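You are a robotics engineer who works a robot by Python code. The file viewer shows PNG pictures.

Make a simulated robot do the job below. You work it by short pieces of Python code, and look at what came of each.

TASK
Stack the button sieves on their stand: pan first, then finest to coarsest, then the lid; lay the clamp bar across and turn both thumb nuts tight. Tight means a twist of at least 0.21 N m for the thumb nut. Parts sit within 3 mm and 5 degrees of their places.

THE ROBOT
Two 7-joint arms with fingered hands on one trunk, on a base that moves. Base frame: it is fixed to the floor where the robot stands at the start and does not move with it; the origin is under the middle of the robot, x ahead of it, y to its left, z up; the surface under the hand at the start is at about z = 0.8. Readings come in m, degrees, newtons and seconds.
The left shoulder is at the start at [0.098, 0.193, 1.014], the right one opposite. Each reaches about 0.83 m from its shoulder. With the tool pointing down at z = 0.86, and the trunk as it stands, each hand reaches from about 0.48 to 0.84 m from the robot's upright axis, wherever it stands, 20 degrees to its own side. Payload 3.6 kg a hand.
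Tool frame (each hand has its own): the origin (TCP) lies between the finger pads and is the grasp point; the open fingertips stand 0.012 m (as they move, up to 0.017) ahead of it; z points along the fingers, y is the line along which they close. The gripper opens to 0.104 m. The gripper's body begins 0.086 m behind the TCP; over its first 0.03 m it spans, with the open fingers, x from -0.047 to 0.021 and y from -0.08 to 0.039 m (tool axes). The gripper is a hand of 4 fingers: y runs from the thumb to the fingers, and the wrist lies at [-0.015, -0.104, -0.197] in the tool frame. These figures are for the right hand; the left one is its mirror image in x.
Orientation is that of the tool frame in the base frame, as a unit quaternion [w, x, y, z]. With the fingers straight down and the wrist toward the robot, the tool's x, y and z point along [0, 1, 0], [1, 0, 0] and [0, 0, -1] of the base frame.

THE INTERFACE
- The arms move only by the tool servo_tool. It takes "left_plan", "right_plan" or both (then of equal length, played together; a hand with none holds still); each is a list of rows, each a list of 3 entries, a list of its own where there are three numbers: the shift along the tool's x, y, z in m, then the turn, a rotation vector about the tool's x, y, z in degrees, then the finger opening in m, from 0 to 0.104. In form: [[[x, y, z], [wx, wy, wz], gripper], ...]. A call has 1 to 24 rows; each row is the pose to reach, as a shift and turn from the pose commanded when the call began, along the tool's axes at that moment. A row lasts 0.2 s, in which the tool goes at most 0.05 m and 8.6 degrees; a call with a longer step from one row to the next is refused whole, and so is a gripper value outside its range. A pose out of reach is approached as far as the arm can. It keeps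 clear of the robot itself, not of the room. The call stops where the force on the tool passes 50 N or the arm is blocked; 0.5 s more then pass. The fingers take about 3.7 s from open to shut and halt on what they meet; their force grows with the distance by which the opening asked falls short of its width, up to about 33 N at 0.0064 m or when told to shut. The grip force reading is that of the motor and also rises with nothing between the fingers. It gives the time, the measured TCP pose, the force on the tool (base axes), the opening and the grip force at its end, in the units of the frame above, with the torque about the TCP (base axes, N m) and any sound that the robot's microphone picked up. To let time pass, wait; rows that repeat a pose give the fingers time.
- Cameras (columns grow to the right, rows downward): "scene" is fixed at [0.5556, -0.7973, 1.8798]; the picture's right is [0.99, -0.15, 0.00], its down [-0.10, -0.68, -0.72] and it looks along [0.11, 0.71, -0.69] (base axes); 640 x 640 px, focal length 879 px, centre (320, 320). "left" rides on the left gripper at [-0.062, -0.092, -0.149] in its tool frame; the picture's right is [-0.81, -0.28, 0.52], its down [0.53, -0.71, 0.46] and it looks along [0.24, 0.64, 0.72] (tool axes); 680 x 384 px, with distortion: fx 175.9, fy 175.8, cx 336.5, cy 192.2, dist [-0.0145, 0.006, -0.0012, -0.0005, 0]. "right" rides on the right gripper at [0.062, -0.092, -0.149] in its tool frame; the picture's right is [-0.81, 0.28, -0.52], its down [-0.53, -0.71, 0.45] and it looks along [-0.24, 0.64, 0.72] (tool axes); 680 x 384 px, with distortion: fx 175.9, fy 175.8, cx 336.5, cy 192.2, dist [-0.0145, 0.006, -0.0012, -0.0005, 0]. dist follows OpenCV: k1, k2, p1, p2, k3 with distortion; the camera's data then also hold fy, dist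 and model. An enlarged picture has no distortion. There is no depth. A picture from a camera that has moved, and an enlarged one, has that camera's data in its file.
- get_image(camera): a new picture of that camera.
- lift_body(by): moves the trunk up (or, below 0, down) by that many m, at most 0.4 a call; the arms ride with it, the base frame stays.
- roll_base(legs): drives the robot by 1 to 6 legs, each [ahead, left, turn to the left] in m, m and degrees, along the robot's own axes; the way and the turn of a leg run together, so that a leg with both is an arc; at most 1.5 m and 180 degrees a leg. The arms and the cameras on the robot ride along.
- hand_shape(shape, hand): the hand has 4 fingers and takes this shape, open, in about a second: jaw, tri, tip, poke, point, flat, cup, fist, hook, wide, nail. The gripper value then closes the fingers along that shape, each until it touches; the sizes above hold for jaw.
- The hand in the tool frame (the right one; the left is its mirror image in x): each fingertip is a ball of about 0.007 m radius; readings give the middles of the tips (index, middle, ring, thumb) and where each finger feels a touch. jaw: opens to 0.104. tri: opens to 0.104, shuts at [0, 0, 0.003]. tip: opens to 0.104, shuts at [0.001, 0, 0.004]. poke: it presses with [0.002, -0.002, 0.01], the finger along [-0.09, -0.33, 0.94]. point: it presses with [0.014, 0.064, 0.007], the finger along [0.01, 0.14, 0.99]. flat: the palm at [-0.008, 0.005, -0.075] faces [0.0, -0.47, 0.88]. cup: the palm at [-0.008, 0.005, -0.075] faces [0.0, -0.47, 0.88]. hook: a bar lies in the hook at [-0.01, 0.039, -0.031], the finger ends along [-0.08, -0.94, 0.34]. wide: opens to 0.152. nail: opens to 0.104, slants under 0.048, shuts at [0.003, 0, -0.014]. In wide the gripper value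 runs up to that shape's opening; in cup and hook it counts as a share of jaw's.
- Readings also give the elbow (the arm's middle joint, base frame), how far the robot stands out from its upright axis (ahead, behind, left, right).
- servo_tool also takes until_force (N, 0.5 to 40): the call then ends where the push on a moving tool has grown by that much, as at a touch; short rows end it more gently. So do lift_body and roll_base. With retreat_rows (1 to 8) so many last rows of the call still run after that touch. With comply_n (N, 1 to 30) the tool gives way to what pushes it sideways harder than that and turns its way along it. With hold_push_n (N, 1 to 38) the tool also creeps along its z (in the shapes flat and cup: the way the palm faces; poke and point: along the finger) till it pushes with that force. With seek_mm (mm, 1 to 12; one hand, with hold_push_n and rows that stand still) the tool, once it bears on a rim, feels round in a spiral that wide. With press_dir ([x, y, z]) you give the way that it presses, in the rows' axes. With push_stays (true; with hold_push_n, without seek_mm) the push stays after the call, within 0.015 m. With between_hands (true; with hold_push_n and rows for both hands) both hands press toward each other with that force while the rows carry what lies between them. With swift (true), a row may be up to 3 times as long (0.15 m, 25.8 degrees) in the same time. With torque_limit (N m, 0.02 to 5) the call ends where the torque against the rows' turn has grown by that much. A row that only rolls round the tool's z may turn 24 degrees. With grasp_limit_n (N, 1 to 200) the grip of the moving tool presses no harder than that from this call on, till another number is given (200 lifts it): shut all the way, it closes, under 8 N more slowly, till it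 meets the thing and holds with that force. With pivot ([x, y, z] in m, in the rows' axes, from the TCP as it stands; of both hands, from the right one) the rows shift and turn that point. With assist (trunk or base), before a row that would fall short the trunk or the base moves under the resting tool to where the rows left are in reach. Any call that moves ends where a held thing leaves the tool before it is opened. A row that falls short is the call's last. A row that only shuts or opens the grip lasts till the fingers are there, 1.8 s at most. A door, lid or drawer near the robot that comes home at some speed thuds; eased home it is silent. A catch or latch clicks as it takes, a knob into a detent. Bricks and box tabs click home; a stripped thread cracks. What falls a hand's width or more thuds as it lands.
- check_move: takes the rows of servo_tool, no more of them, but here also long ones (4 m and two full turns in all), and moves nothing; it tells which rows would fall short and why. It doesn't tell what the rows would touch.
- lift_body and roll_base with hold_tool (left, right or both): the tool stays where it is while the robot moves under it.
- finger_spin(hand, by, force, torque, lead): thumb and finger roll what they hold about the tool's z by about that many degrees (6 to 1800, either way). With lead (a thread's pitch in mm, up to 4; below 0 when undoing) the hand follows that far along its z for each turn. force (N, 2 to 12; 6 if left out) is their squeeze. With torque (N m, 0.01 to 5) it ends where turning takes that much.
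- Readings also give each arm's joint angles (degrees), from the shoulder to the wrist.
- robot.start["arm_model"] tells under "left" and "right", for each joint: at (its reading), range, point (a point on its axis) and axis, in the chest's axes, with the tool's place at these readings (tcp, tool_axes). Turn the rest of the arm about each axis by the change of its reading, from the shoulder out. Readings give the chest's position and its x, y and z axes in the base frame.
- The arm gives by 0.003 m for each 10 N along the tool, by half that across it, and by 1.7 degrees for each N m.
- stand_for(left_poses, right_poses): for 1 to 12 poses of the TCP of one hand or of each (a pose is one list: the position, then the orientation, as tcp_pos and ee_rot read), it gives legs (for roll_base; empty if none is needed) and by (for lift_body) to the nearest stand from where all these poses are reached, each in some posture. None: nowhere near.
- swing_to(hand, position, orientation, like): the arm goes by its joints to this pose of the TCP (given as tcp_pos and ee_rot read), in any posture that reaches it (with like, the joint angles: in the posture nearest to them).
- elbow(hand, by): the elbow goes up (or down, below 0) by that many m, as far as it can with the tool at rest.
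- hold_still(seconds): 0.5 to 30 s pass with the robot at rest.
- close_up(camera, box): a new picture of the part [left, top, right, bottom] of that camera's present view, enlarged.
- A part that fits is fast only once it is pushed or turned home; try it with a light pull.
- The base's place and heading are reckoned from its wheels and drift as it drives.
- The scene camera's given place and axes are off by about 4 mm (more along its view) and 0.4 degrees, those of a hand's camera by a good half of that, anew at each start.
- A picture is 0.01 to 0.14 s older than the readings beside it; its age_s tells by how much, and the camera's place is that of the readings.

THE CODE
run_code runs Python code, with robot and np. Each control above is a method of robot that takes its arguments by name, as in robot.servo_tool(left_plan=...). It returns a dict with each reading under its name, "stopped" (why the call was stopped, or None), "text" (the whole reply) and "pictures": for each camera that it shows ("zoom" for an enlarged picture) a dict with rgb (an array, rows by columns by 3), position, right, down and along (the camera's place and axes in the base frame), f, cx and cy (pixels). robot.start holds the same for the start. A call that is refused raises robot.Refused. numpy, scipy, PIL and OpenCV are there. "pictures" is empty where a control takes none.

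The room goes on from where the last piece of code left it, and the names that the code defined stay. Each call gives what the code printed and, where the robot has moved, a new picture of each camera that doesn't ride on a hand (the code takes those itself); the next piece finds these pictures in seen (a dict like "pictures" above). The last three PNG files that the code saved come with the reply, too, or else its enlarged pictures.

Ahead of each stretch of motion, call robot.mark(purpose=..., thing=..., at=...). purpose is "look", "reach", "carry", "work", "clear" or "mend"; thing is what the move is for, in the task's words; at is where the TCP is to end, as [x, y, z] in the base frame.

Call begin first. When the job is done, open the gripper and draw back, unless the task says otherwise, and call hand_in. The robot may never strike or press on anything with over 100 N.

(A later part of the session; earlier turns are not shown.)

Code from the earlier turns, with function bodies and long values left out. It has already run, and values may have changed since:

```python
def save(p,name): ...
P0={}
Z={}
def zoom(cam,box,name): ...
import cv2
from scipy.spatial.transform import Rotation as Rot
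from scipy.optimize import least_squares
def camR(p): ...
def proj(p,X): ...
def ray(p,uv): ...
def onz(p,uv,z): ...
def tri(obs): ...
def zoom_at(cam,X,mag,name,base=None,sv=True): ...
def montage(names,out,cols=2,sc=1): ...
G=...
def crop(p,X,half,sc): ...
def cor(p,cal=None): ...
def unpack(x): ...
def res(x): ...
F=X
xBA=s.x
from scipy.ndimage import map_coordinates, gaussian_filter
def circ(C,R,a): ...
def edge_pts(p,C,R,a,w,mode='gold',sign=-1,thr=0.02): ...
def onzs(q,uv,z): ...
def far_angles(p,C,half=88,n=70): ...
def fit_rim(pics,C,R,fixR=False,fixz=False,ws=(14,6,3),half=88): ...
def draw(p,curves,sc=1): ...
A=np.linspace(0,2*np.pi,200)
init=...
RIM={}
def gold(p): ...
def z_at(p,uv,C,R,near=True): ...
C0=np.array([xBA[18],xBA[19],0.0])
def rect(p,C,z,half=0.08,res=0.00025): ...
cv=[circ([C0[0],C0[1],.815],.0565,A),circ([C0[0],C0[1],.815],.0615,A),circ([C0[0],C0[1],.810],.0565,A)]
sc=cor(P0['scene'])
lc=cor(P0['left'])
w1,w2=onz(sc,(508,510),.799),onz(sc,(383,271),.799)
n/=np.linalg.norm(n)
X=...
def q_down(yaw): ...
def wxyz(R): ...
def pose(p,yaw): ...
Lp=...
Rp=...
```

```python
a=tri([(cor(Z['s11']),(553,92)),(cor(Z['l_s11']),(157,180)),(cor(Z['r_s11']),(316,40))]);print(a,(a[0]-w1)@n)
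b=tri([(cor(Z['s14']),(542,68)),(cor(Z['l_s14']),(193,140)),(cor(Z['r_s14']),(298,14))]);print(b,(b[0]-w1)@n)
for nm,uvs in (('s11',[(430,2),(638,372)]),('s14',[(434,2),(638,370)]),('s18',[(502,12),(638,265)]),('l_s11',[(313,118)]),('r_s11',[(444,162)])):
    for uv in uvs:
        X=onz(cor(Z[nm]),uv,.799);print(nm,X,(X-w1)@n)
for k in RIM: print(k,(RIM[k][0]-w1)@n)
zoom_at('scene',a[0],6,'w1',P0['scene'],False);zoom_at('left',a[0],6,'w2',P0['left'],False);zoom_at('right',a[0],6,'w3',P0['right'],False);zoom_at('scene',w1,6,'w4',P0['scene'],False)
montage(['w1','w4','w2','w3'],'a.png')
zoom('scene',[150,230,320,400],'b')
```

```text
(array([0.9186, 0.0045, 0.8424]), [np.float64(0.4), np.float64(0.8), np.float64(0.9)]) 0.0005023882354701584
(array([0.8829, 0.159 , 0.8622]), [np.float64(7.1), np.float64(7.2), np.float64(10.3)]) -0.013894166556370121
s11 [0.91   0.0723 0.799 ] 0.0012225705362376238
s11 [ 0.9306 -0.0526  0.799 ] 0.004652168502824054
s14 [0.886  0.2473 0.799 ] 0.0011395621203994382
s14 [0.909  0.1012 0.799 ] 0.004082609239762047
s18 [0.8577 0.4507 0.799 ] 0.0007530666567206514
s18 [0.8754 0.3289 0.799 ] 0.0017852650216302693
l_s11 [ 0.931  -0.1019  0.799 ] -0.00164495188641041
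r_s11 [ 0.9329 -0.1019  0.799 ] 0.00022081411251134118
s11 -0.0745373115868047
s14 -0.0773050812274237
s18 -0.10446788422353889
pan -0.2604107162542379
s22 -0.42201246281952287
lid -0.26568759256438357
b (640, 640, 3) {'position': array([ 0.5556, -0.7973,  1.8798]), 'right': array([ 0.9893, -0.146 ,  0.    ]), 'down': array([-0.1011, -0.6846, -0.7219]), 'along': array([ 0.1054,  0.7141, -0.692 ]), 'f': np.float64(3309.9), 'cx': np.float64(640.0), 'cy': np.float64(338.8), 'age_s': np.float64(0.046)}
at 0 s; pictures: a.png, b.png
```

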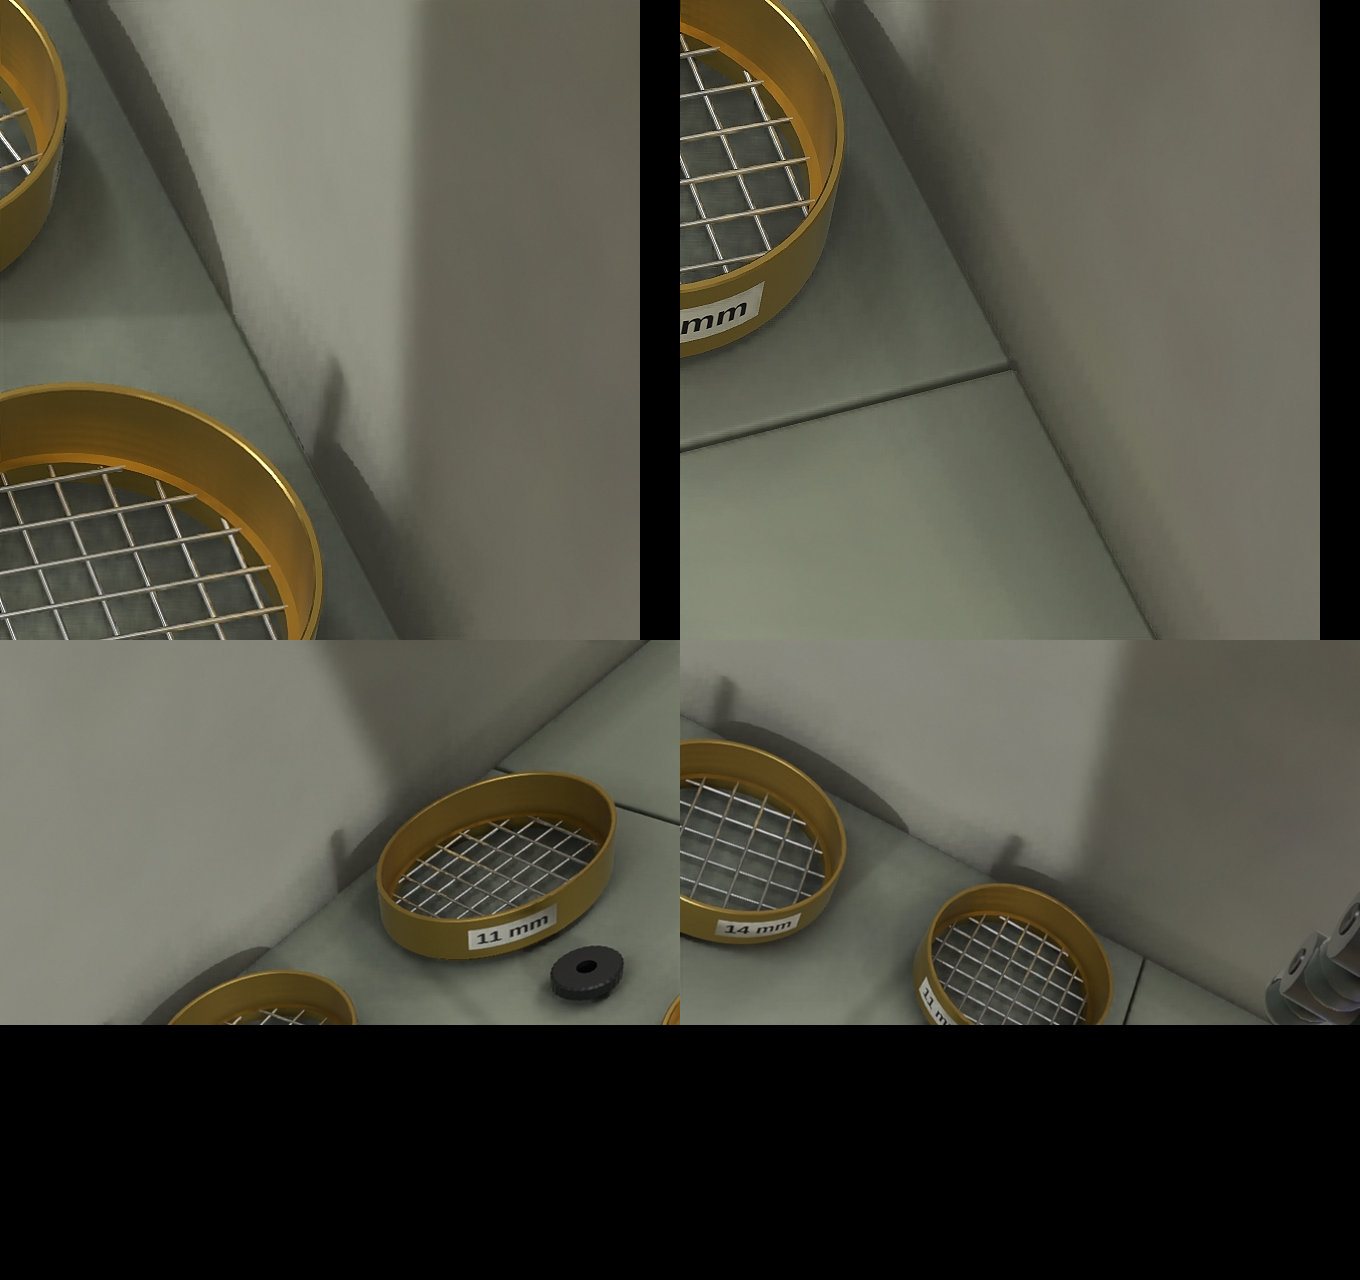

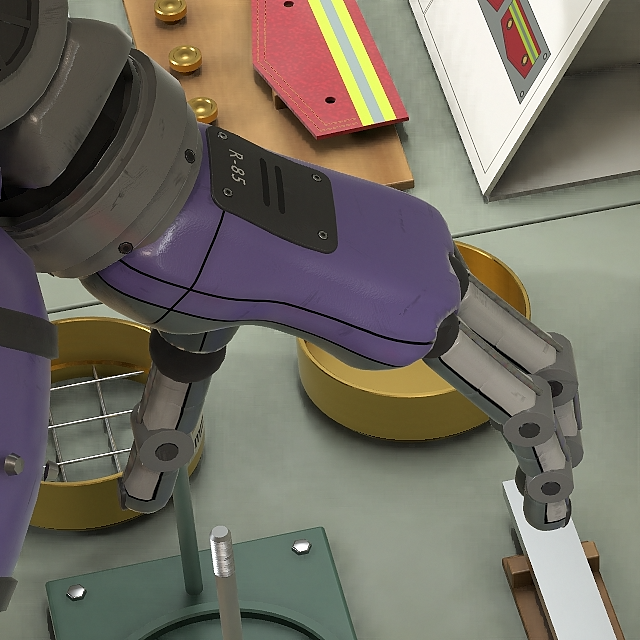

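```python
AM=robot.start['arm_model']; ST=dict(robot.start)
def fk(h,q):
    m=AM[h]; R=np.eye(3); t=np.zeros(3); P=[];Ax=[]
    for i in range(7):
        p=np.array(m['point'][i]);a=np.array(m['axis'][i]);a=a/np.linalg.norm(a)
        P.append(R@p+t);Ax.append(R@a)
        Ri=cv2.Rodrigues(a*np.radians(q[i]-m['at'][i]))[0]
        t=R@(p-Ri@p)+t; R=R@Ri
    return R@np.array(m['tcp'])+t, R@np.array(m['tool_axes']).T, np.array(P),np.array(Ax)
def Rq(q): return Rot.from_quat([q[1],q[2],q[3],q[0]])
def cur(h): return np.array(ST[h+'_tcp_pos'],float),Rq(ST[h+'_ee_rot'])
def chest(): return np.array(ST['chest position'],float),np.array(ST['chest axes'],float).T
def Rz(d): return Rot.from_euler('z',d,degrees=True)
for h in('left','right'):
    cp,cR=chest();t,R,P,_=fk(h,ST[h+'_joint angles']);print(cp+cR@t,ST[h+'_tcp_pos'],cp+cR@P[3],ST[h+'_elbow']);print(cR@R)
def ik(h,p,R,q0,ch,it=80):
    cp,cR=ch; pt=cR.T@(np.array(p)-cp); Rt=cR.T@R.as_matrix(); q=np.array(q0,float); lim=np.array(AM[h]['range'])
    for k in range(it):
        t,Rr,P,Ax=fk(h,q); e=np.r_[pt-t,0.2*cv2.Rodrigues(Rt@Rr.T)[0].ravel()]
        if np.linalg.norm(e)<2e-4: break
        J=np.r_[np.cross(Ax,t-P).T,0.2*Ax.T]
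        for _ in range(3):
            dq=np.degrees(J.T@np.linalg.solve(J@J.T+1e-4*np.eye(6),e))
            bad=((q>=lim[:,1])&(dq>0))|((q<=lim[:,0])&(dq<0))
            if not bad.any(): break
            J[:,bad]=0
        dq*=min(1,8/np.abs(dq).max()); q=np.clip(q+dq,lim[:,0],lim[:,1])
    return q,np.linalg.norm(e)
def segd(a,b,c,d,n=15):
    s=np.linspace(0,1,n)[:,None]; X=a+(b-a)*s; v=d-c; t=np.clip((X-c)@v/(v@v),0,1); return np.linalg.norm(X-(c+t[:,None]*v),axis=1).min()
def rodclear(h,q,ch,rods=None):
    cp,cR=ch; t,R,P,Ax=fk(h,q); P=cp+P@cR.T; t=cp+cR@t; R=cR@R; sg=1 if h=='right' else -1
    f=(P[4]-P[5]);f/=np.linalg.norm(f); T=lambda x,y,z:t+R@np.array([sg*x,y,z])
    caps={'upper':(P[1],P[3],.06),'fore':(P[3],P[4],.055),'bulb':(P[5]+f*.085,P[5]+f*.125,.067),'wrist':(P[5],P[5]+f*.001,.055),'flange':(P[6],T(-.015,-.05,-.125),.04),'cam':(T(.062,-.092,-.149),T(.058,-.10,-.16),.022),'palm':(T(-.015,-.04,-.11),T(-.012,.02,-.075),.035)}
    o=[(segd(a,b,np.r_[r[:2],.8],r)-rad-.004,k) for k,(a,b,rad) in caps.items() for r in (rods or (F['rodL'],F['rodR']))]
    return min(o)
def rows_for(h,poses,frm=None):
    p0,R0=frm or cur(h)
    return [[[float(v) for v in R0.inv().apply(np.array(p)-p0)],[float(v) for v in (R0.inv()*R).as_rotvec(degrees=True)],float(g)] for p,R,g in poses]
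def virt(h,way,base):
    bx,by,bh=base; o=[(Rz(-bh).apply(np.array(p)-[bx,by,0]),q_down(y-bh),0.1) for p,y in way]
    return robot.check_move(**{h+'_plan':rows_for(h,o)})['text']
SC=np.array([xBA[18],xBA[19]])
def at(xy,z): return np.array([xy[0],xy[1],z],float)
wayR=[([.80,-.04,.95],70),(at(RIM['s11'][0],.825),76),([.80,-.02,.92],70),([.62,.13,1.0],8),(at(SC,.96),8),(at(SC,.865),8),(at(SC,1.04),8),([.78,.12,.93],70),(at(RIM['s14'][0],.825),76),([.7,.1,.95],40),(at(F['knob'],.815),8),(at(SC,1.04),8),(at(SC,.97),8),([.664,.143,.82],8),(at(F['nutF'],.81),8),(at(F['rodR'],1.01),8),(at(F['rodL'],1.01),8),(at(F['nutN'],.81),8)]
for b in[(0,0,0),(.125,-.02,25),(.10,-.05,25),(.17,-.03,8),(.14,-.08,15)]:
    print(b,virt('right',wayR,b),'\n')
```

```text
[0.4697 0.3545 1.1821] [0.4711, 0.3561, 1.182] [0.2375 0.4472 1.1312] [0.2372, 0.4462, 1.132]
[[ 0.001   1.      0.001 ]
 [ 1.     -0.001   0.0001]
 [ 0.0002  0.001  -1.    ]]
[ 0.5638 -0.0852  1.1634] [0.5631, -0.0848, 1.1633] [ 0.3591 -0.2846  1.1612] [0.3582, -0.2834, 1.1633]
[[ 0.0001  1.0001  0.0008]
 [ 1.     -0.0002  0.0003]
 [ 0.0003  0.0008 -1.0001]]
(0, 0, 0) right hand would fall short: row 1, 2, 3, 4, 8, 9, 10 (row 1: joint 7 at its end (1 is at the shoulder); short by 0.176 m and 38.0 degrees; another posture of the arm reaches the last pose; with assist the robot looks for a place from which the rows are in reach)
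right fingertips at the last pose, as now bent (base frame): [[0.545, -0.048, 0.807], [0.548, -0.065, 0.806], [0.55, -0.082, 0.81], [0.43, -0.07, 0.808]] 

(0.125, -0.02, 25) right hand would fall short: row 1, 2, 3, 4, 7, 8, 9, 10, 12, 13, 17, 18 (row 1: joint 7 at its end (1 is at the shoulder); short by 0.102 m and 15.0 degrees; the last pose is in reach with the trunk moved by 0.2 m; with assist the robot looks for a place from which the rows are in reach)
right fingertips at the last pose, as now bent (base frame): [[0.369, -0.202, 0.807], [0.365, -0.219, 0.806], [0.36, -0.235, 0.81], [0.255, -0.174, 0.808]] 

(0.1, -0.05, 25) right hand would fall short: row 1, 2, 3, 4, 8, 9, 10, 18 (row 1: joint 7 at its end (1 is at the shoulder); short by 0.108 m and 16.0 degrees; the last pose is in reach with the trunk moved by 0.2 m; with assist the robot looks for a place from which the rows are in reach)
right fingertips at the last pose, as now bent (base frame): [[0.404, -0.186, 0.807], [0.4, -0.202, 0.806], [0.395, -0.219, 0.81], [0.29, -0.157, 0.808]] 

(0.17, -0.03, 8) right hand would fall short: row 1, 2, 3, 4, 7, 8, 9, 10, 12, 13, 16, 17, 18 (row 1: joint 7 at its end (1 is at the shoulder); short by 0.068 m and 20.0 degrees; the last pose is in reach with the trunk moved by 0.2 m; with assist the robot looks for a place from which the rows are in reach)
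right fingertips at the last pose, as now bent (base frame): [[0.368, -0.07, 0.807], [0.369, -0.087, 0.806], [0.369, -0.104, 0.81], [0.251, -0.076, 0.808]] 

(0.14, -0.08, 15) right hand would fall short: row 1, 2, 3, 4, 7, 8, 9, 10, 12, 16, 18 (row 1: joint 7 at its end (1 is at the shoulder); short by 0.071 m and 17.0 degrees; the last pose is in reach with the trunk moved by 0.15 m; with assist the robot looks for a place from which the rows are in reach)
right fingertips at the last pose, as now bent (base frame): [[0.399, -0.074, 0.807], [0.398, -0.091, 0.806], [0.396, -0.108, 0.81], [0.282, -0.065, 0.808]]
at 0 s; pictures: scene
```

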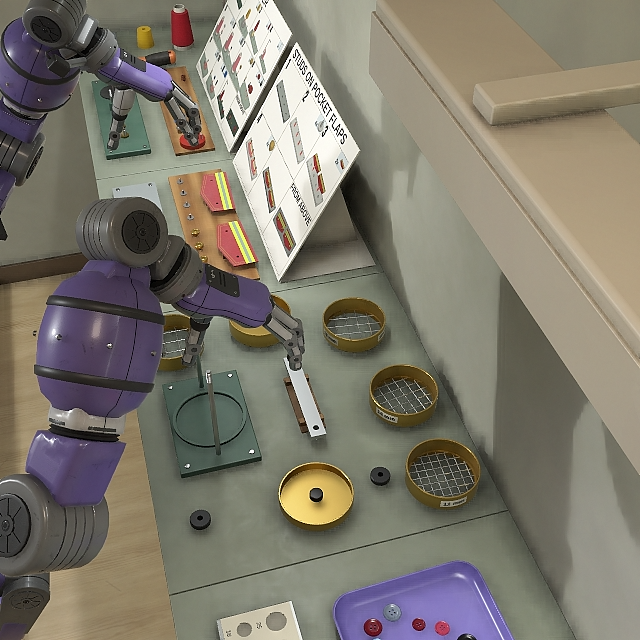

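```python
import time
def ikx(h,p,R,q0,ch,fix=None,it=60):
    old=AM[h]['range']
    if fix is not None:
        r=[list(v) for v in old]; r[2]=[fix,fix]; AM[h]['range']=r; q0=np.array(q0,float); q0[2]=fix
    try: return ik(h,p,R,q0,ch,it)
    finally: AM[h]['range']=old
def chest_at(b,dz):
    pit=37.2*(1-dz/0.294)**0.85; x=0.082*pit/37.2
    return np.array([b[0],b[1],0])+Rz(b[2]).apply([x,0,1.0264+dz]), (Rz(b[2])*Rot.from_euler('y',pit,degrees=True)).as_matrix()
def scan(h,p,R,ch,j3s=range(-130,1,15)):
    o=[]
    for j3 in j3s:
        q,e=ikx(h,p,R,[110,30,j3,70,70,-60,10],ch,j3)
        if e<1e-3:
            el=ch[0]+ch[1]@fk(h,q)[2][3]; c=rodclear(h,q,ch); o.append((q,el,c))
    return o
def show(name,o):
    print('  ',name,' '.join('%d:z%.2f/c%d/j6 %d|'%(q[2],el[2],c[0]*1000,q[5]) for q,el,c in o), np.round(o[len(o)//2][0]) if o else None)
def lean(yaw,l): return q_down(yaw)*Rot.from_euler('y',-l,degrees=True)
print(lean(0,10).apply([0,0,-1]))
t0=time.time()
for b,dz in[((.10,-.05,25),0),((.08,-.03,20),0),((.11,-.02,20),.1),((.15,0,20),.2)]:
    ch=chest_at(b,dz);print(b,dz,ch[0]+ch[1]@[.02,-.1926,0])
    for nm,p,R in[('s11',at(RIM['s11'][0],.822),lean(74,10)),('s14',at(RIM['s14'][0],.822),lean(72,10)),('lo',at(SC,.862),lean(8,10)),('hi',at(SC,.97),lean(8,10))]: show(nm,scan('right',p,R,ch))
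ch=chest_at((0,0,0),0);print('left')
for nm,p,R in[('pan',at(RIM['pan'][0],.822),lean(0,0)),('lo',at(SC,.835),lean(8,0)),('hi',at(SC,.97),lean(8,0)),('s18',at(RIM['s18'][0],.822),lean(-10,0)),('s23',at(RIM['s22'][0],.822),lean(-10,0))]: show(nm,scan('left',p,R,ch))
print(time.time()-t0)
```

```text
[0.     0.1736 0.9848]
(0.1, -0.05, 25) 0 [ 0.2702 -0.1832  1.0143]
   s11 -130:z1.08/c242/j6 -41| -115:z1.06/c242/j6 -46| -100:z1.03/c242/j6 -51| -85:z1.01/c242/j6 -57| -70:z0.98/c242/j6 -62| -55:z0.96/c239/j6 -68| -40:z0.93/c231/j6 -75| -25:z0.91/c218/j6 -83| -10:z0.89/c195/j6 -90| [117.  50. -70.  67.  94. -63. -40.]
   s14 -130:z1.09/c146/j6 -35| -115:z1.06/c149/j6 -41| -100:z1.04/c150/j6 -47| -85:z1.01/c148/j6 -54| -70:z0.98/c145/j6 -61| -55:z0.95/c140/j6 -68| -40:z0.93/c132/j6 -75| -25:z0.91/c115/j6 -81| -10:z0.89/c85/j6 -87| [118.  30. -70.  61.  79. -61. -22.]
   lo -115:z1.20/c30/j6 -84| -100:z1.12/c30/j6 -102| [ 148.   16. -100.  122.   78. -103.  117.]
   hi -100:z1.21/c50/j6 -97| -85:z1.15/c50/j6 -113| [ 153.   17.  -85.  115.   86. -113.  106.]
(0.08, -0.03, 20) 0 [ 0.2379 -0.1775  1.0143]
   s11 -130:z1.07/c225/j6 -46| -115:z1.05/c229/j6 -50| -100:z1.03/c231/j6 -54| -85:z1.01/c230/j6 -59| -70:z0.99/c227/j6 -64| -55:z0.97/c221/j6 -70| -40:z0.95/c211/j6 -76| -25:z0.93/c195/j6 -82| -10:z0.92/c173/j6 -88| [119.  39. -70.  52.  96. -65. -50.]
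   s14 -130:z1.07/c126/j6 -40| -115:z1.05/c129/j6 -44| -100:z1.03/c129/j6 -49| -85:z1.01/c128/j6 -55| -70:z0.99/c126/j6 -61| -55:z0.97/c121/j6 -66| -40:z0.95/c109/j6 -72| -25:z0.93/c90/j6 -77| -10:z0.93/c67/j6 -81| [120.  20. -70.  47.  83. -61. -33.]
   lo -115:z1.19/c30/j6 -81| -100:z1.12/c30/j6 -100| [ 148.   15. -100.  120.   75. -100.  111.]
   hi -100:z1.21/c50/j6 -95| -85:z1.15/c50/j6 -110| [ 152.   16.  -85.  113.   84. -111.  100.]
(0.11, -0.02, 20) 0.1 [ 0.2469 -0.1751  1.1176]
   s11 -130:z1.13/c237/j6 -36| -115:z1.11/c239/j6 -40| -100:z1.09/c239/j6 -44| -85:z1.06/c237/j6 -49| -70:z1.04/c233/j6 -54| -55:z1.02/c227/j6 -60| -40:z1.00/c216/j6 -66| -25:z0.98/c200/j6 -72| -10:z0.97/c178/j6 -78| [ 97.  39. -70.  52.  96. -55. -54.]
   s14 -130:z1.12/c138/j6 -30| -115:z1.10/c138/j6 -35| -100:z1.08/c136/j6 -40| -85:z1.06/c132/j6 -46| -70:z1.04/c127/j6 -51| -55:z1.02/c120/j6 -57| -40:z1.00/c109/j6 -63| -25:z0.98/c90/j6 -68| -10:z0.98/c67/j6 -72| [ 99.  20. -70.  47.  80. -52. -35.]
   lo -130:z1.27/c30/j6 -69| -115:z1.19/c30/j6 -91| -100:z1.10/c22/j6 -107| [ 131.    9. -115.  121.   65.  -91.  123.]
   hi -115:z1.31/c50/j6 -81| -100:z1.23/c50/j6 -99| [ 139.   14. -100.  122.   77. -100.  113.]
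(0.15, 0, 20) 0.2 [ 0.2633 -0.1637  1.2215]
   s11 -130:z1.17/c239/j6 -30| -115:z1.15/c239/j6 -33| -100:z1.14/c238/j6 -36| -85:z1.12/c235/j6 -40| -70:z1.10/c230/j6 -45| -55:z1.08/c224/j6 -50| -40:z1.07/c215/j6 -56| -25:z1.05/c197/j6 -61| -10:z1.04/c175/j6 -67| [ 75.  37. -70.  46. 100. -46. -65.]
   s14 -130:z1.16/c144/j6 -23| -115:z1.15/c143/j6 -27| -100:z1.13/c139/j6 -31| -85:z1.11/c134/j6 -36| -70:z1.09/c127/j6 -42| -55:z1.07/c118/j6 -47| -40:z1.06/c106/j6 -52| -25:z1.05/c87/j6 -56| -10:z1.04/c67/j6 -60| [ 77.  18. -70.  42.  81. -42. -42.]
   lo -130:z1.24/c30/j6 -84| -115:z1.16/c30/j6 -99| -100:z1.09/c17/j6 -110| -55:z0.93/c30/j6 -114| -40:z0.92/c30/j6 -101| [  80.   16. -100.  117.   31. -110.  108.]
   hi -130:z1.39/c50/j6 -69| -115:z1.30/c50/j6 -92| -100:z1.21/c50/j6 -109| [ 121.    9. -115.  125.   66.  -92.  127.]
left
   pan -130:z1.08/c52/j6 -45| -115:z1.05/c52/j6 -51| -100:z1.03/c52/j6 -56| -85:z1.01/c52/j6 -60| -70:z0.99/c52/j6 -65| -55:z0.96/c52/j6 -70| -40:z0.93/c52/j6 -76| -25:z0.89/c52/j6 -84| -10:z0.85/c52/j6 -93| [112.  67. -70.  98.  65. -66.  34.]
   lo -130:z1.16/c19/j6 -64| -115:z1.11/c19/j6 -75| -100:z1.06/c19/j6 -84| -85:z1.01/c19/j6 -92| -70:z0.96/c19/j6 -100| -55:z0.91/c19/j6 -108| [126.  47. -85. 128.  55. -92.  87.]
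   hi -100:z1.15/c41/j6 -85| -85:z1.11/c41/j6 -95| -70:z1.06/c41/j6 -104| -55:z1.02/c41/j6 -115| [ 137.   43.  -70.  120.   72. -105.   78.]
   s18 -130:z1.05/c83/j6 -43| -115:z1.04/c84/j6 -47| -100:z1.03/c84/j6 -50| -85:z1.01/c83/j6 -55| -70:z1.00/c81/j6 -59| -55:z0.99/c77/j6 -63| -40:z0.97/c72/j6 -66| -25:z0.96/c63/j6 -70| -10:z0.96/c48/j6 -72| [122.  29. -70.  34.  77. -59.  -7.]
   s23 -130:z1.01/c75/j6 -61| -115:z1.01/c75/j6 -60| -100:z1.01/c75/j6 -60| -85:z1.02/c75/j6 -60| -70:z1.02/c75/j6 -60| -55:z1.02/c75/j6 -59| -40:z1.02/c75/j6 -59| -25:z1.03/c75/j6 -58| -10:z1.05/c75/j6 -54| [108.  91. -70. 134.  69. -60.  39.]
1.1899311542510986
at 0 s; pictures: none, as the robot has not moved
```

```python
from scipy.spatial.transform import Slerp
def upd(r,h=None,pr=True):
    for k,v in r.items():
        if k!='pictures': ST[k]=v
    if pr:
        if h is None: print(r['text'])
        else:
            o='right' if h=='left' else 'left'
            print('\n'.join(l for l in r['text'].split('\n') if not l.startswith((o+'_','chest axes','stands out','trunk travel'))))
    return r
def path(h,way,g,v=0.04,w=7.5,blend=0.04,nmin=2,g0=None,frm=None,ease=True):
    """way: list of (pos,Rot) in the reading frame; rounded corners, eased ends"""
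    p0,R0=frm or cur(h); P=[p0]+[np.array(p,float) for p,_ in way]; Rs=Rot.concatenate([R0]+[R for _,R in way])
    d=[max(np.linalg.norm(P[i+1]-P[i])/v,np.degrees((Rs[i].inv()*Rs[i+1]).magnitude())/w,1e-3) for i in range(len(way))]
    T=np.r_[0,np.cumsum(d)]; N=600; s=np.linspace(0,T[-1],N); P=np.array(P)
    X=np.c_[[np.interp(s,T,P[:,i]) for i in range(3)]].T; RV=(R0.inv()*Slerp(T,Rs)(np.clip(s,0,T[-1]))).as_rotvec()
    Y=np.c_[X,RV]; k=min(int(blend/v/T[-1]*N),N-2)
    if k>0 and len(way)>1:
        Yp=np.r_[2*Y[0]-Y[k:0:-1],Y,2*Y[-1]-Y[-2:-k-2:-1]]; ker=np.hanning(2*k+3)[1:-1]; ker/=ker.sum()
        Y=np.array([np.convolve(Yp[:,i],ker,'valid') for i in range(6)]).T
    n=max(nmin,int(np.ceil(T[-1]+(1.9 if ease else 0)))); sp=np.ones(n)
    if ease:
        for i,f in enumerate((.45,.8)):
            if i<n: sp[i]=min(sp[i],f)
        for i,f in enumerate((.25,.6)):
            if i<n: sp[-1-i]=min(sp[-1-i],f)
    u=np.cumsum(sp)/sp.sum()*T[-1]
    Yi=np.array([np.interp(u,s,Y[:,i]) for i in range(6)]).T
    return [(y[:3],R0*Rot.from_rotvec(y[3:]),g) for y in Yi]
def chk(h,poses): 
    t=robot.check_move(**{h+'_plan':rows_for(h,poses)})['text']; print(len(poses),'rows:',t); return 'short' not in t
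def go(h,poses,pr=True,**kw):
    return upd(robot.servo_tool(**{h+'_plan':rows_for(h,poses)},**kw),h,pr)
def snap(cam):
    p=robot.get_image(camera=cam)['pictures'][cam]; p['cam']=cam; return p
Rg=q_down(3); tgt=at(RIM['pan'][0],0.872)-Rg.apply([0.005,0,0])
pl=path('left',[(tgt+[-.01,0,.05],Rg),(tgt,Rg)],0.1)
if chk('left',pl):
    robot.mark(purpose='reach',thing='pan',at=[float(tgt[0]),float(tgt[1]),0.82])
    upd(robot.hand_shape(shape='wide',hand='left'),'left')
    r=go('left',path('left',[(tgt+[-.01,0,.05],Rg),(tgt,Rg)],0.134))
    b=snap('left');save(b,'a.png');zoom_at('scene',tgt,4,'b',P0['scene']);zoom_at('left',RIM['pan'][0],3,'c',b)
```

```text
11 rows: every row is in reach
left fingertips at the last pose, as now bent (base frame): [[0.668, 0.323, 0.869], [0.668, 0.34, 0.868], [0.668, 0.357, 0.872], [0.551, 0.323, 0.87]]
t: 0.9
left_tcp_pos: [0.4711, 0.3561, 1.182]
left_ee_rot: [0.0, 0.706, 0.708, 0.0]
left_contact_force: [0.3, -0.9, -0.3]
left_torque: [-0.02, -0.03, 0.01]
left_finger_gap: 0.1501
left_grip_force: 0.0
left_shape: wide
left_fingertips: [[-0.0056, 0.0819, -0.0139], [0.0112, 0.0792, -0.0114], [0.028, 0.0789, -0.0127], [-0.0001, -0.083, -0.0149]]
left_joint angles: [163.0, 59.4, -63.5, 83.8, 86.4, -115.2, 23.4]
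left_elbow: [0.2372, 0.4462, 1.132]
robot x, y, heading: [0.0013, 0.0001, 0.1]
chest position: [0.0819, -0.0003, 1.0264]
t: 3.5
left_tcp_pos: [0.6091, 0.3257, 0.8713]
left_ee_rot: [-0.002, 0.691, 0.723, 0.0]
left_contact_force: [1.1, 0.2, 0.2]
left_torque: [-0.07, -0.02, 0.02]
left_finger_gap: 0.1332
left_grip_force: 0.1
left_shape: wide
left_fingertips: [[-0.0061, 0.0723, -0.0068], [0.0111, 0.0741, -0.0046], [0.0284, 0.0748, -0.0096], [-0.0002, -0.0728, -0.0067]]
left_joint angles: [125.0, 65.9, -77.5, 98.8, 69.1, -70.6, 37.2]
left_elbow: [0.2494, 0.4667, 1.0159]
left joints allow a turn about the tool's z of: [100.0, -140.0]
robot x, y, heading: [0.0013, 0.0001, 0.1]
chest position: [0.0818, -0.0003, 1.0269]
at 4 s; pictures: scene, a.png, b.png, c.png
```

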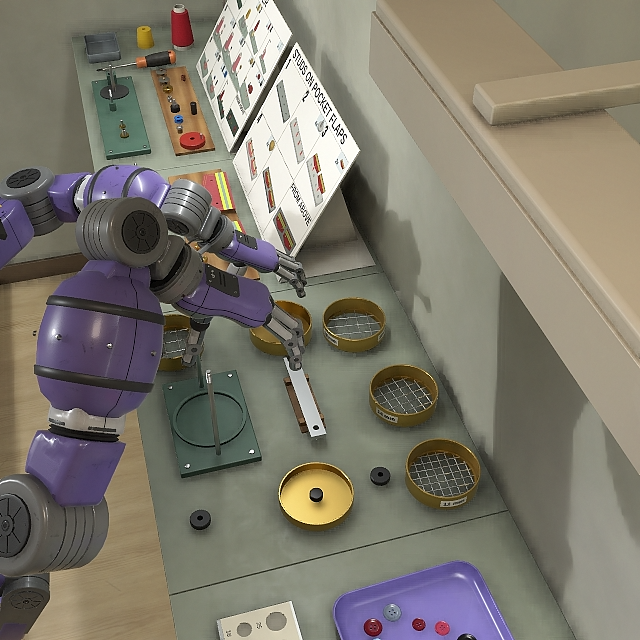

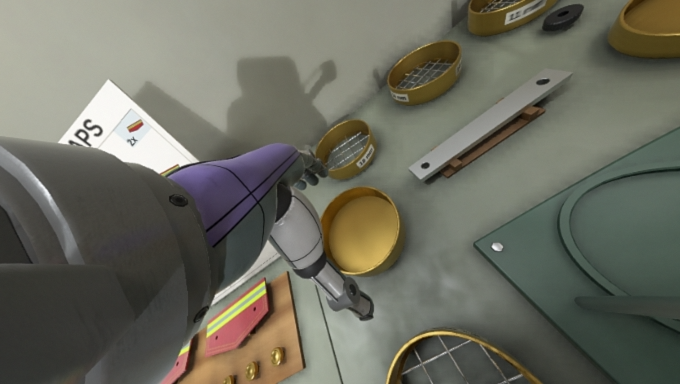

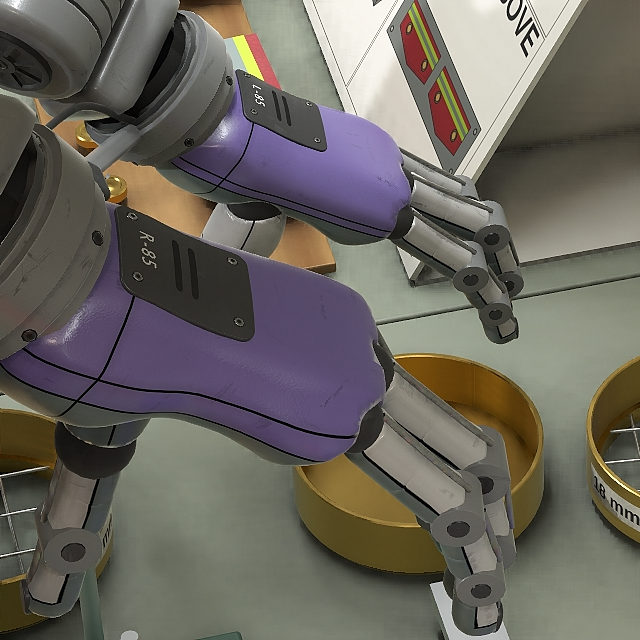

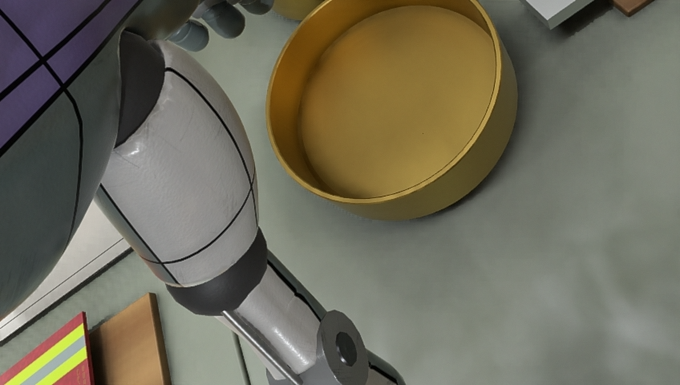

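```python
print({k:v for k,v in b.items() if k!='rgb'});print({k:v for k,v in Z['c'].items() if k!='rgb'})
b=snap('left');print({k:v for k,v in b.items() if k!='rgb'})
p=zoom_at('left',RIM['pan'][0],3,'l1_pan',b,False);print({k:v for k,v in p.items() if k!='rgb'})
def tips(h):
    p,R=cur(h); return p+R.apply(np.array(ST[h+'_fingertips']))
s=zoom_at('scene',tgt,4,'s1',P0['scene'],False)
montage([draw(b,[circ(*RIM['pan'],A)]),draw(p,[circ(*RIM['pan'],A)]),draw(s,[circ(*RIM['pan'],A)]+[circ(t,.007,A) for t in tips('left')]+[circ(t,.007,A) for t in tips('right')])],'a.png')
```

```text
{'position': array([0.5198, 0.2607, 1.0213]), 'right': array([-0.2404, -0.8216, -0.5168]), 'down': array([-0.7369,  0.501 , -0.4538]), 'along': array([ 0.6318,  0.2718, -0.7259]), 'f': 175.9, 'cx': 336.5, 'cy': 192.2, 'fy': 175.8, 'dist': array([-0.0145,  0.006 , -0.0012, -0.0005,  0.    ]), 'model': 'radial', 'age_s': 0.037, 'cam': 'left'}
{'position': array([0.5198, 0.2607, 1.0214]), 'right': array([-0.24  , -0.8217, -0.5168]), 'down': array([-0.7369,  0.5008, -0.4541]), 'along': array([ 0.632 ,  0.2719, -0.7258]), 'f': 521.7, 'cx': 297.4, 'cy': 57.5, 'age_s': 0.037, 'cam': 'left'}
{'position': array([0.5198, 0.2607, 1.0214]), 'right': array([-0.24  , -0.8217, -0.5168]), 'down': array([-0.7369,  0.5008, -0.4541]), 'along': array([ 0.632 ,  0.2719, -0.7258]), 'f': 175.9, 'cx': 336.5, 'cy': 192.2, 'fy': 175.8, 'dist': array([-0.0145,  0.006 , -0.0012, -0.0005,  0.    ]), 'model': 'radial', 'age_s': 0.037, 'cam': 'left'}
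{'position': array([0.5198, 0.2607, 1.0214]), 'right': array([-0.24  , -0.8217, -0.5168]), 'down': array([-0.7369,  0.5008, -0.4541]), 'along': array([ 0.632 ,  0.2719, -0.7258]), 'f': 521.7, 'cx': 297.4, 'cy': 57.5, 'age_s': 0.037, 'cam': 'left'}
at 4 s; pictures: a.png
```

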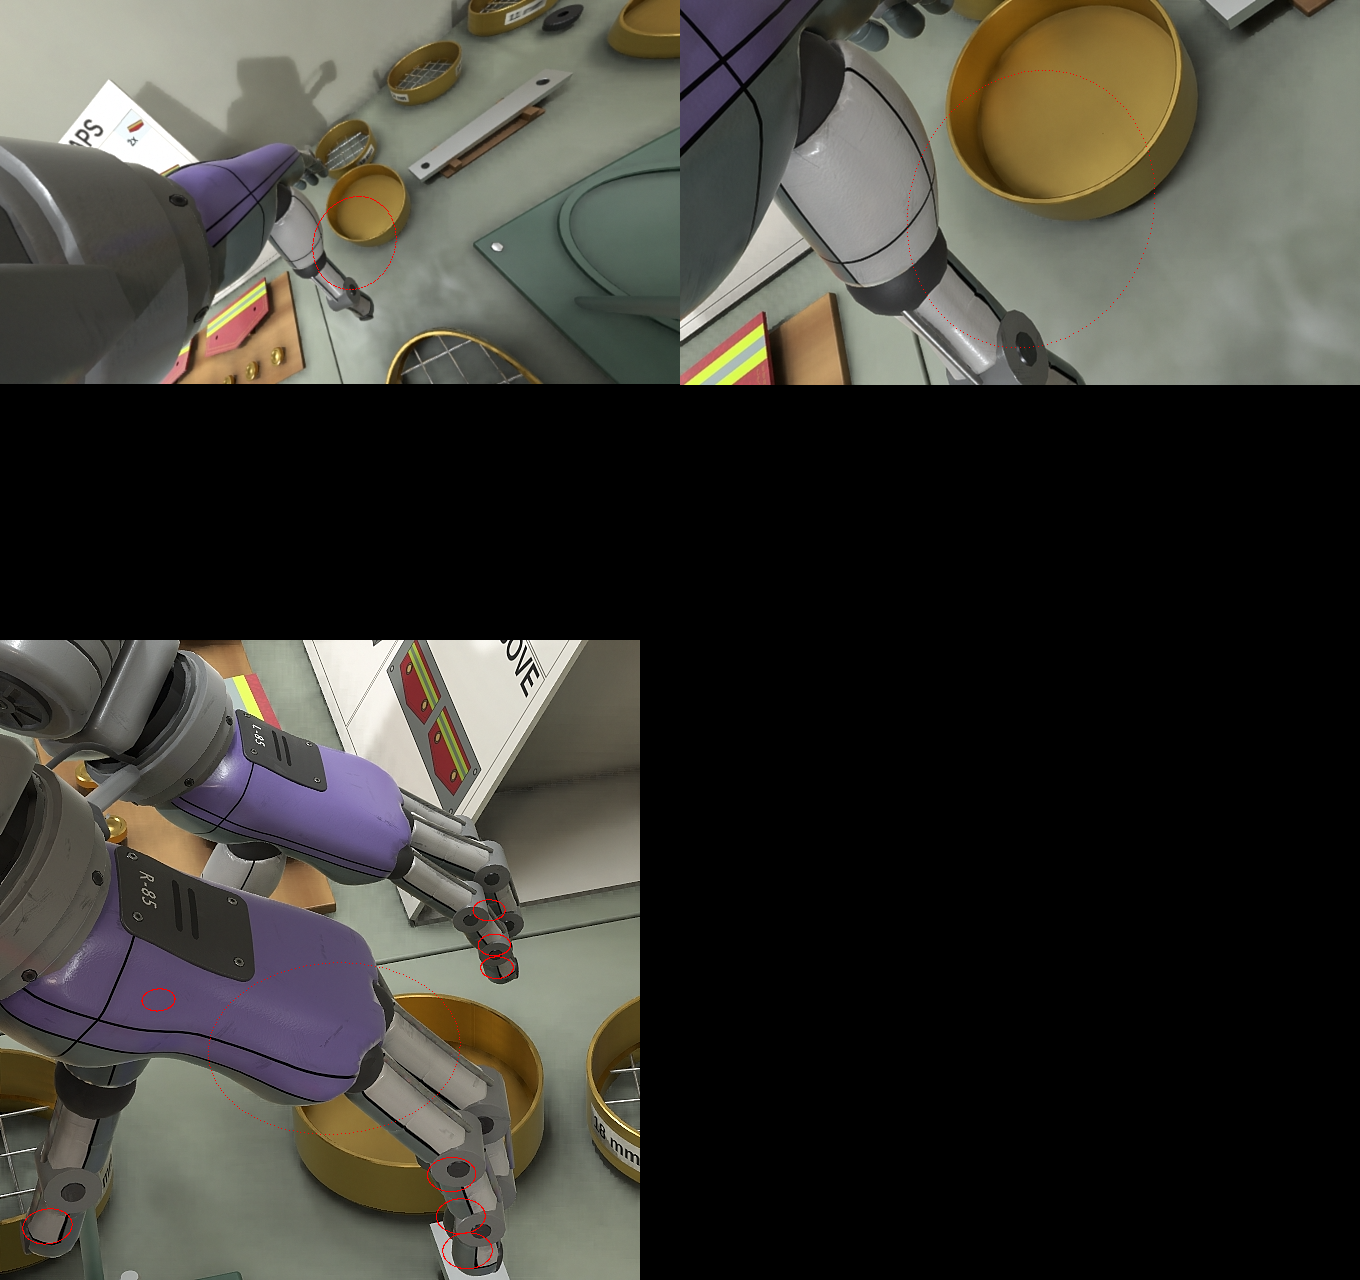

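```python
c0=onz(cor(Z['s1']),(419,444),.8322);print(c0)
p1=zoom_at('left',c0,3,'l1_pan',None,False);p2=zoom_at('scene',c0,6,'s1_pan',P0['scene'],False);p3=zoom_at('right',c0,4,'r1_pan',None,False)
for pics in([p1],[p2],[p3],[p1,p2,p3]):
    print(fit_rim(pics,c0,.0551,fixR=True,fixz=True,ws=(14,6,3)))
print(fit_rim([p1],c0,.0551,fixR=True))
Cp,*_=fit_rim([p1],c0,.0551,fixR=True,fixz=True)
b=snap('left');s=snap('scene')
cv=[circ(*RIM[k],A) for k in RIM]+[circ(Cp,.055,A)]+[circ(F[k],.004,A[::8]) for k in F]
montage([draw(b,cv,2),draw(s,cv,2)[500:1150]],'a.png',cols=1)
```

```text
[0.6444 0.3033 0.8322]
(array([0.6519, 0.3005, 0.8322]), np.float64(0.0551), np.float64(0.14722434744587898), [52])
(array([0.6439, 0.3073, 0.8322]), np.float64(0.0551), np.float64(0.007136768802783189), [39])
(array([0.6511, 0.3019, 0.8322]), np.float64(0.0551), np.float64(0.01682605162555556), [65])
(array([0.6511, 0.3019, 0.8322]), np.float64(0.0551), np.float64(0.08514016009100386), [36, 5, 65])
(array([0.6504, 0.3002, 0.8334]), np.float64(0.0551), np.float64(0.06222170640129976), [51])
at 4 s; pictures: a.png
```

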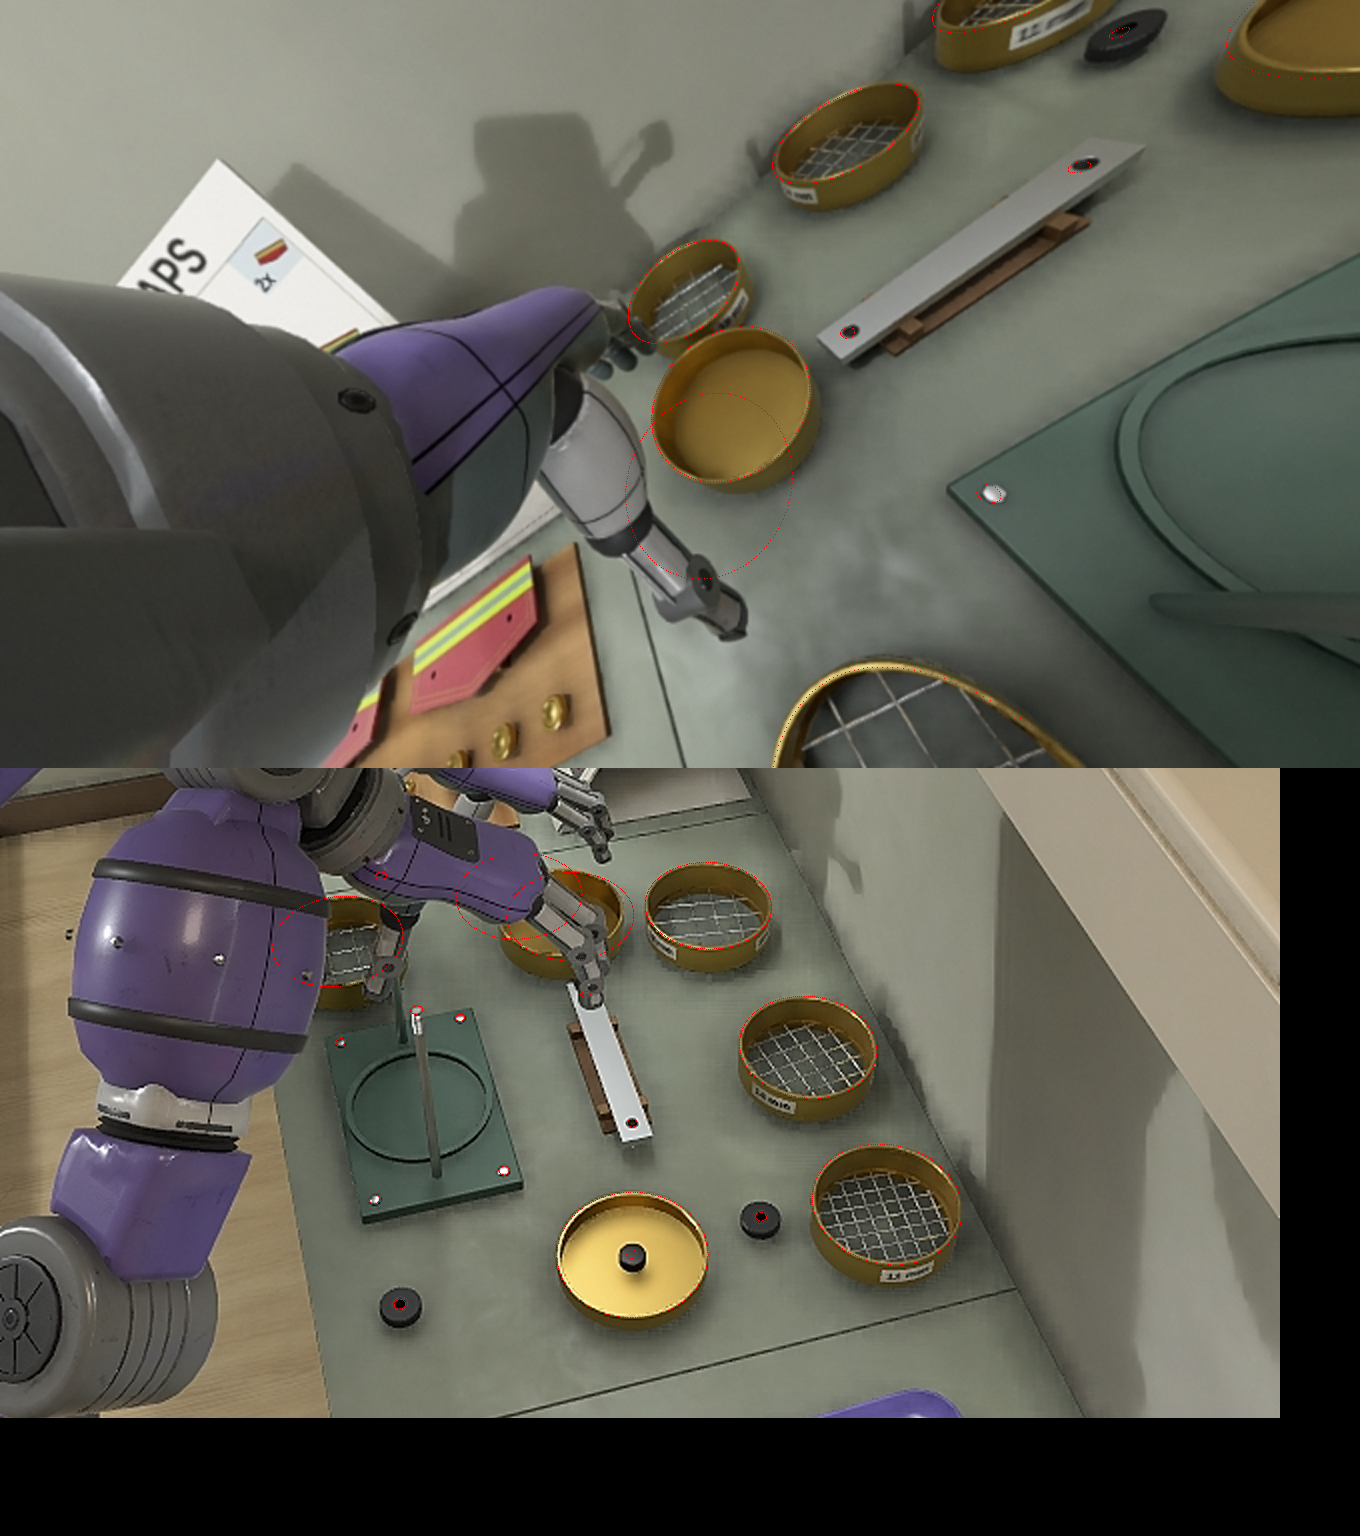

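```python
print(p1['age_s'],p2['age_s'],p3['age_s'])
upd(robot.hold_still(seconds=0.5),'left')
c0=np.array([.651,.302,.8322])
p1=zoom_at('left',c0,3,'l1_pan',None,False);p2=zoom_at('scene',c0,6,'s1_pan',P0['scene'],False);p3=zoom_at('right',c0,4,'r1_pan',None,False)
for pics in([p1],[p2],[p3],[p1,p2,p3]):
    print(fit_rim(pics,c0,.0551,fixR=True,fixz=True,ws=(14,6,3)))
montage([draw(p,[circ(c0,.055,A)]) for p in(p1,p3,p2)],'a.png')
```

```text
0.037 0.104 0.028
t: 4.3
left_tcp_pos: [0.609, 0.3256, 0.8717]
left_ee_rot: [-0.001, 0.691, 0.723, -0.001]
left_contact_force: [0.4, -0.6, 0.0]
left_mean force: [-0.02, -0.06, -0.1]
left_torque: [-0.01, -0.02, -0.01]
left_finger_gap: 0.1332
left_grip_force: 0.0
left_shape: wide
left_fingertips: [[-0.0061, 0.0723, -0.0068], [0.0111, 0.0741, -0.0046], [0.0284, 0.0748, -0.0096], [-0.0002, -0.0728, -0.0067]]
left_joint angles: [125.1, 66.0, -77.5, 98.8, 69.1, -70.6, 37.2]
left_elbow: [0.2494, 0.4667, 1.0159]
robot x, y, heading: [0.0013, 0.0001, 0.1]
chest position: [0.0817, -0.0003, 1.0269]
(array([0.6518, 0.3005, 0.8322]), np.float64(0.0551), np.float64(0.10826973958956779), [52])
(array([0.6511, 0.3017, 0.8322]), np.float64(0.0551), np.float64(0.0014601690494220332), [42])
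(array([0.6511, 0.3019, 0.8322]), np.float64(0.0551), np.float64(0.0060804080921003645), [65])
(array([0.651 , 0.3018, 0.8322]), np.float64(0.0551), np.float64(0.10293817759096657), [34, 42, 65])
at 4 s; pictures: scene, a.png
```

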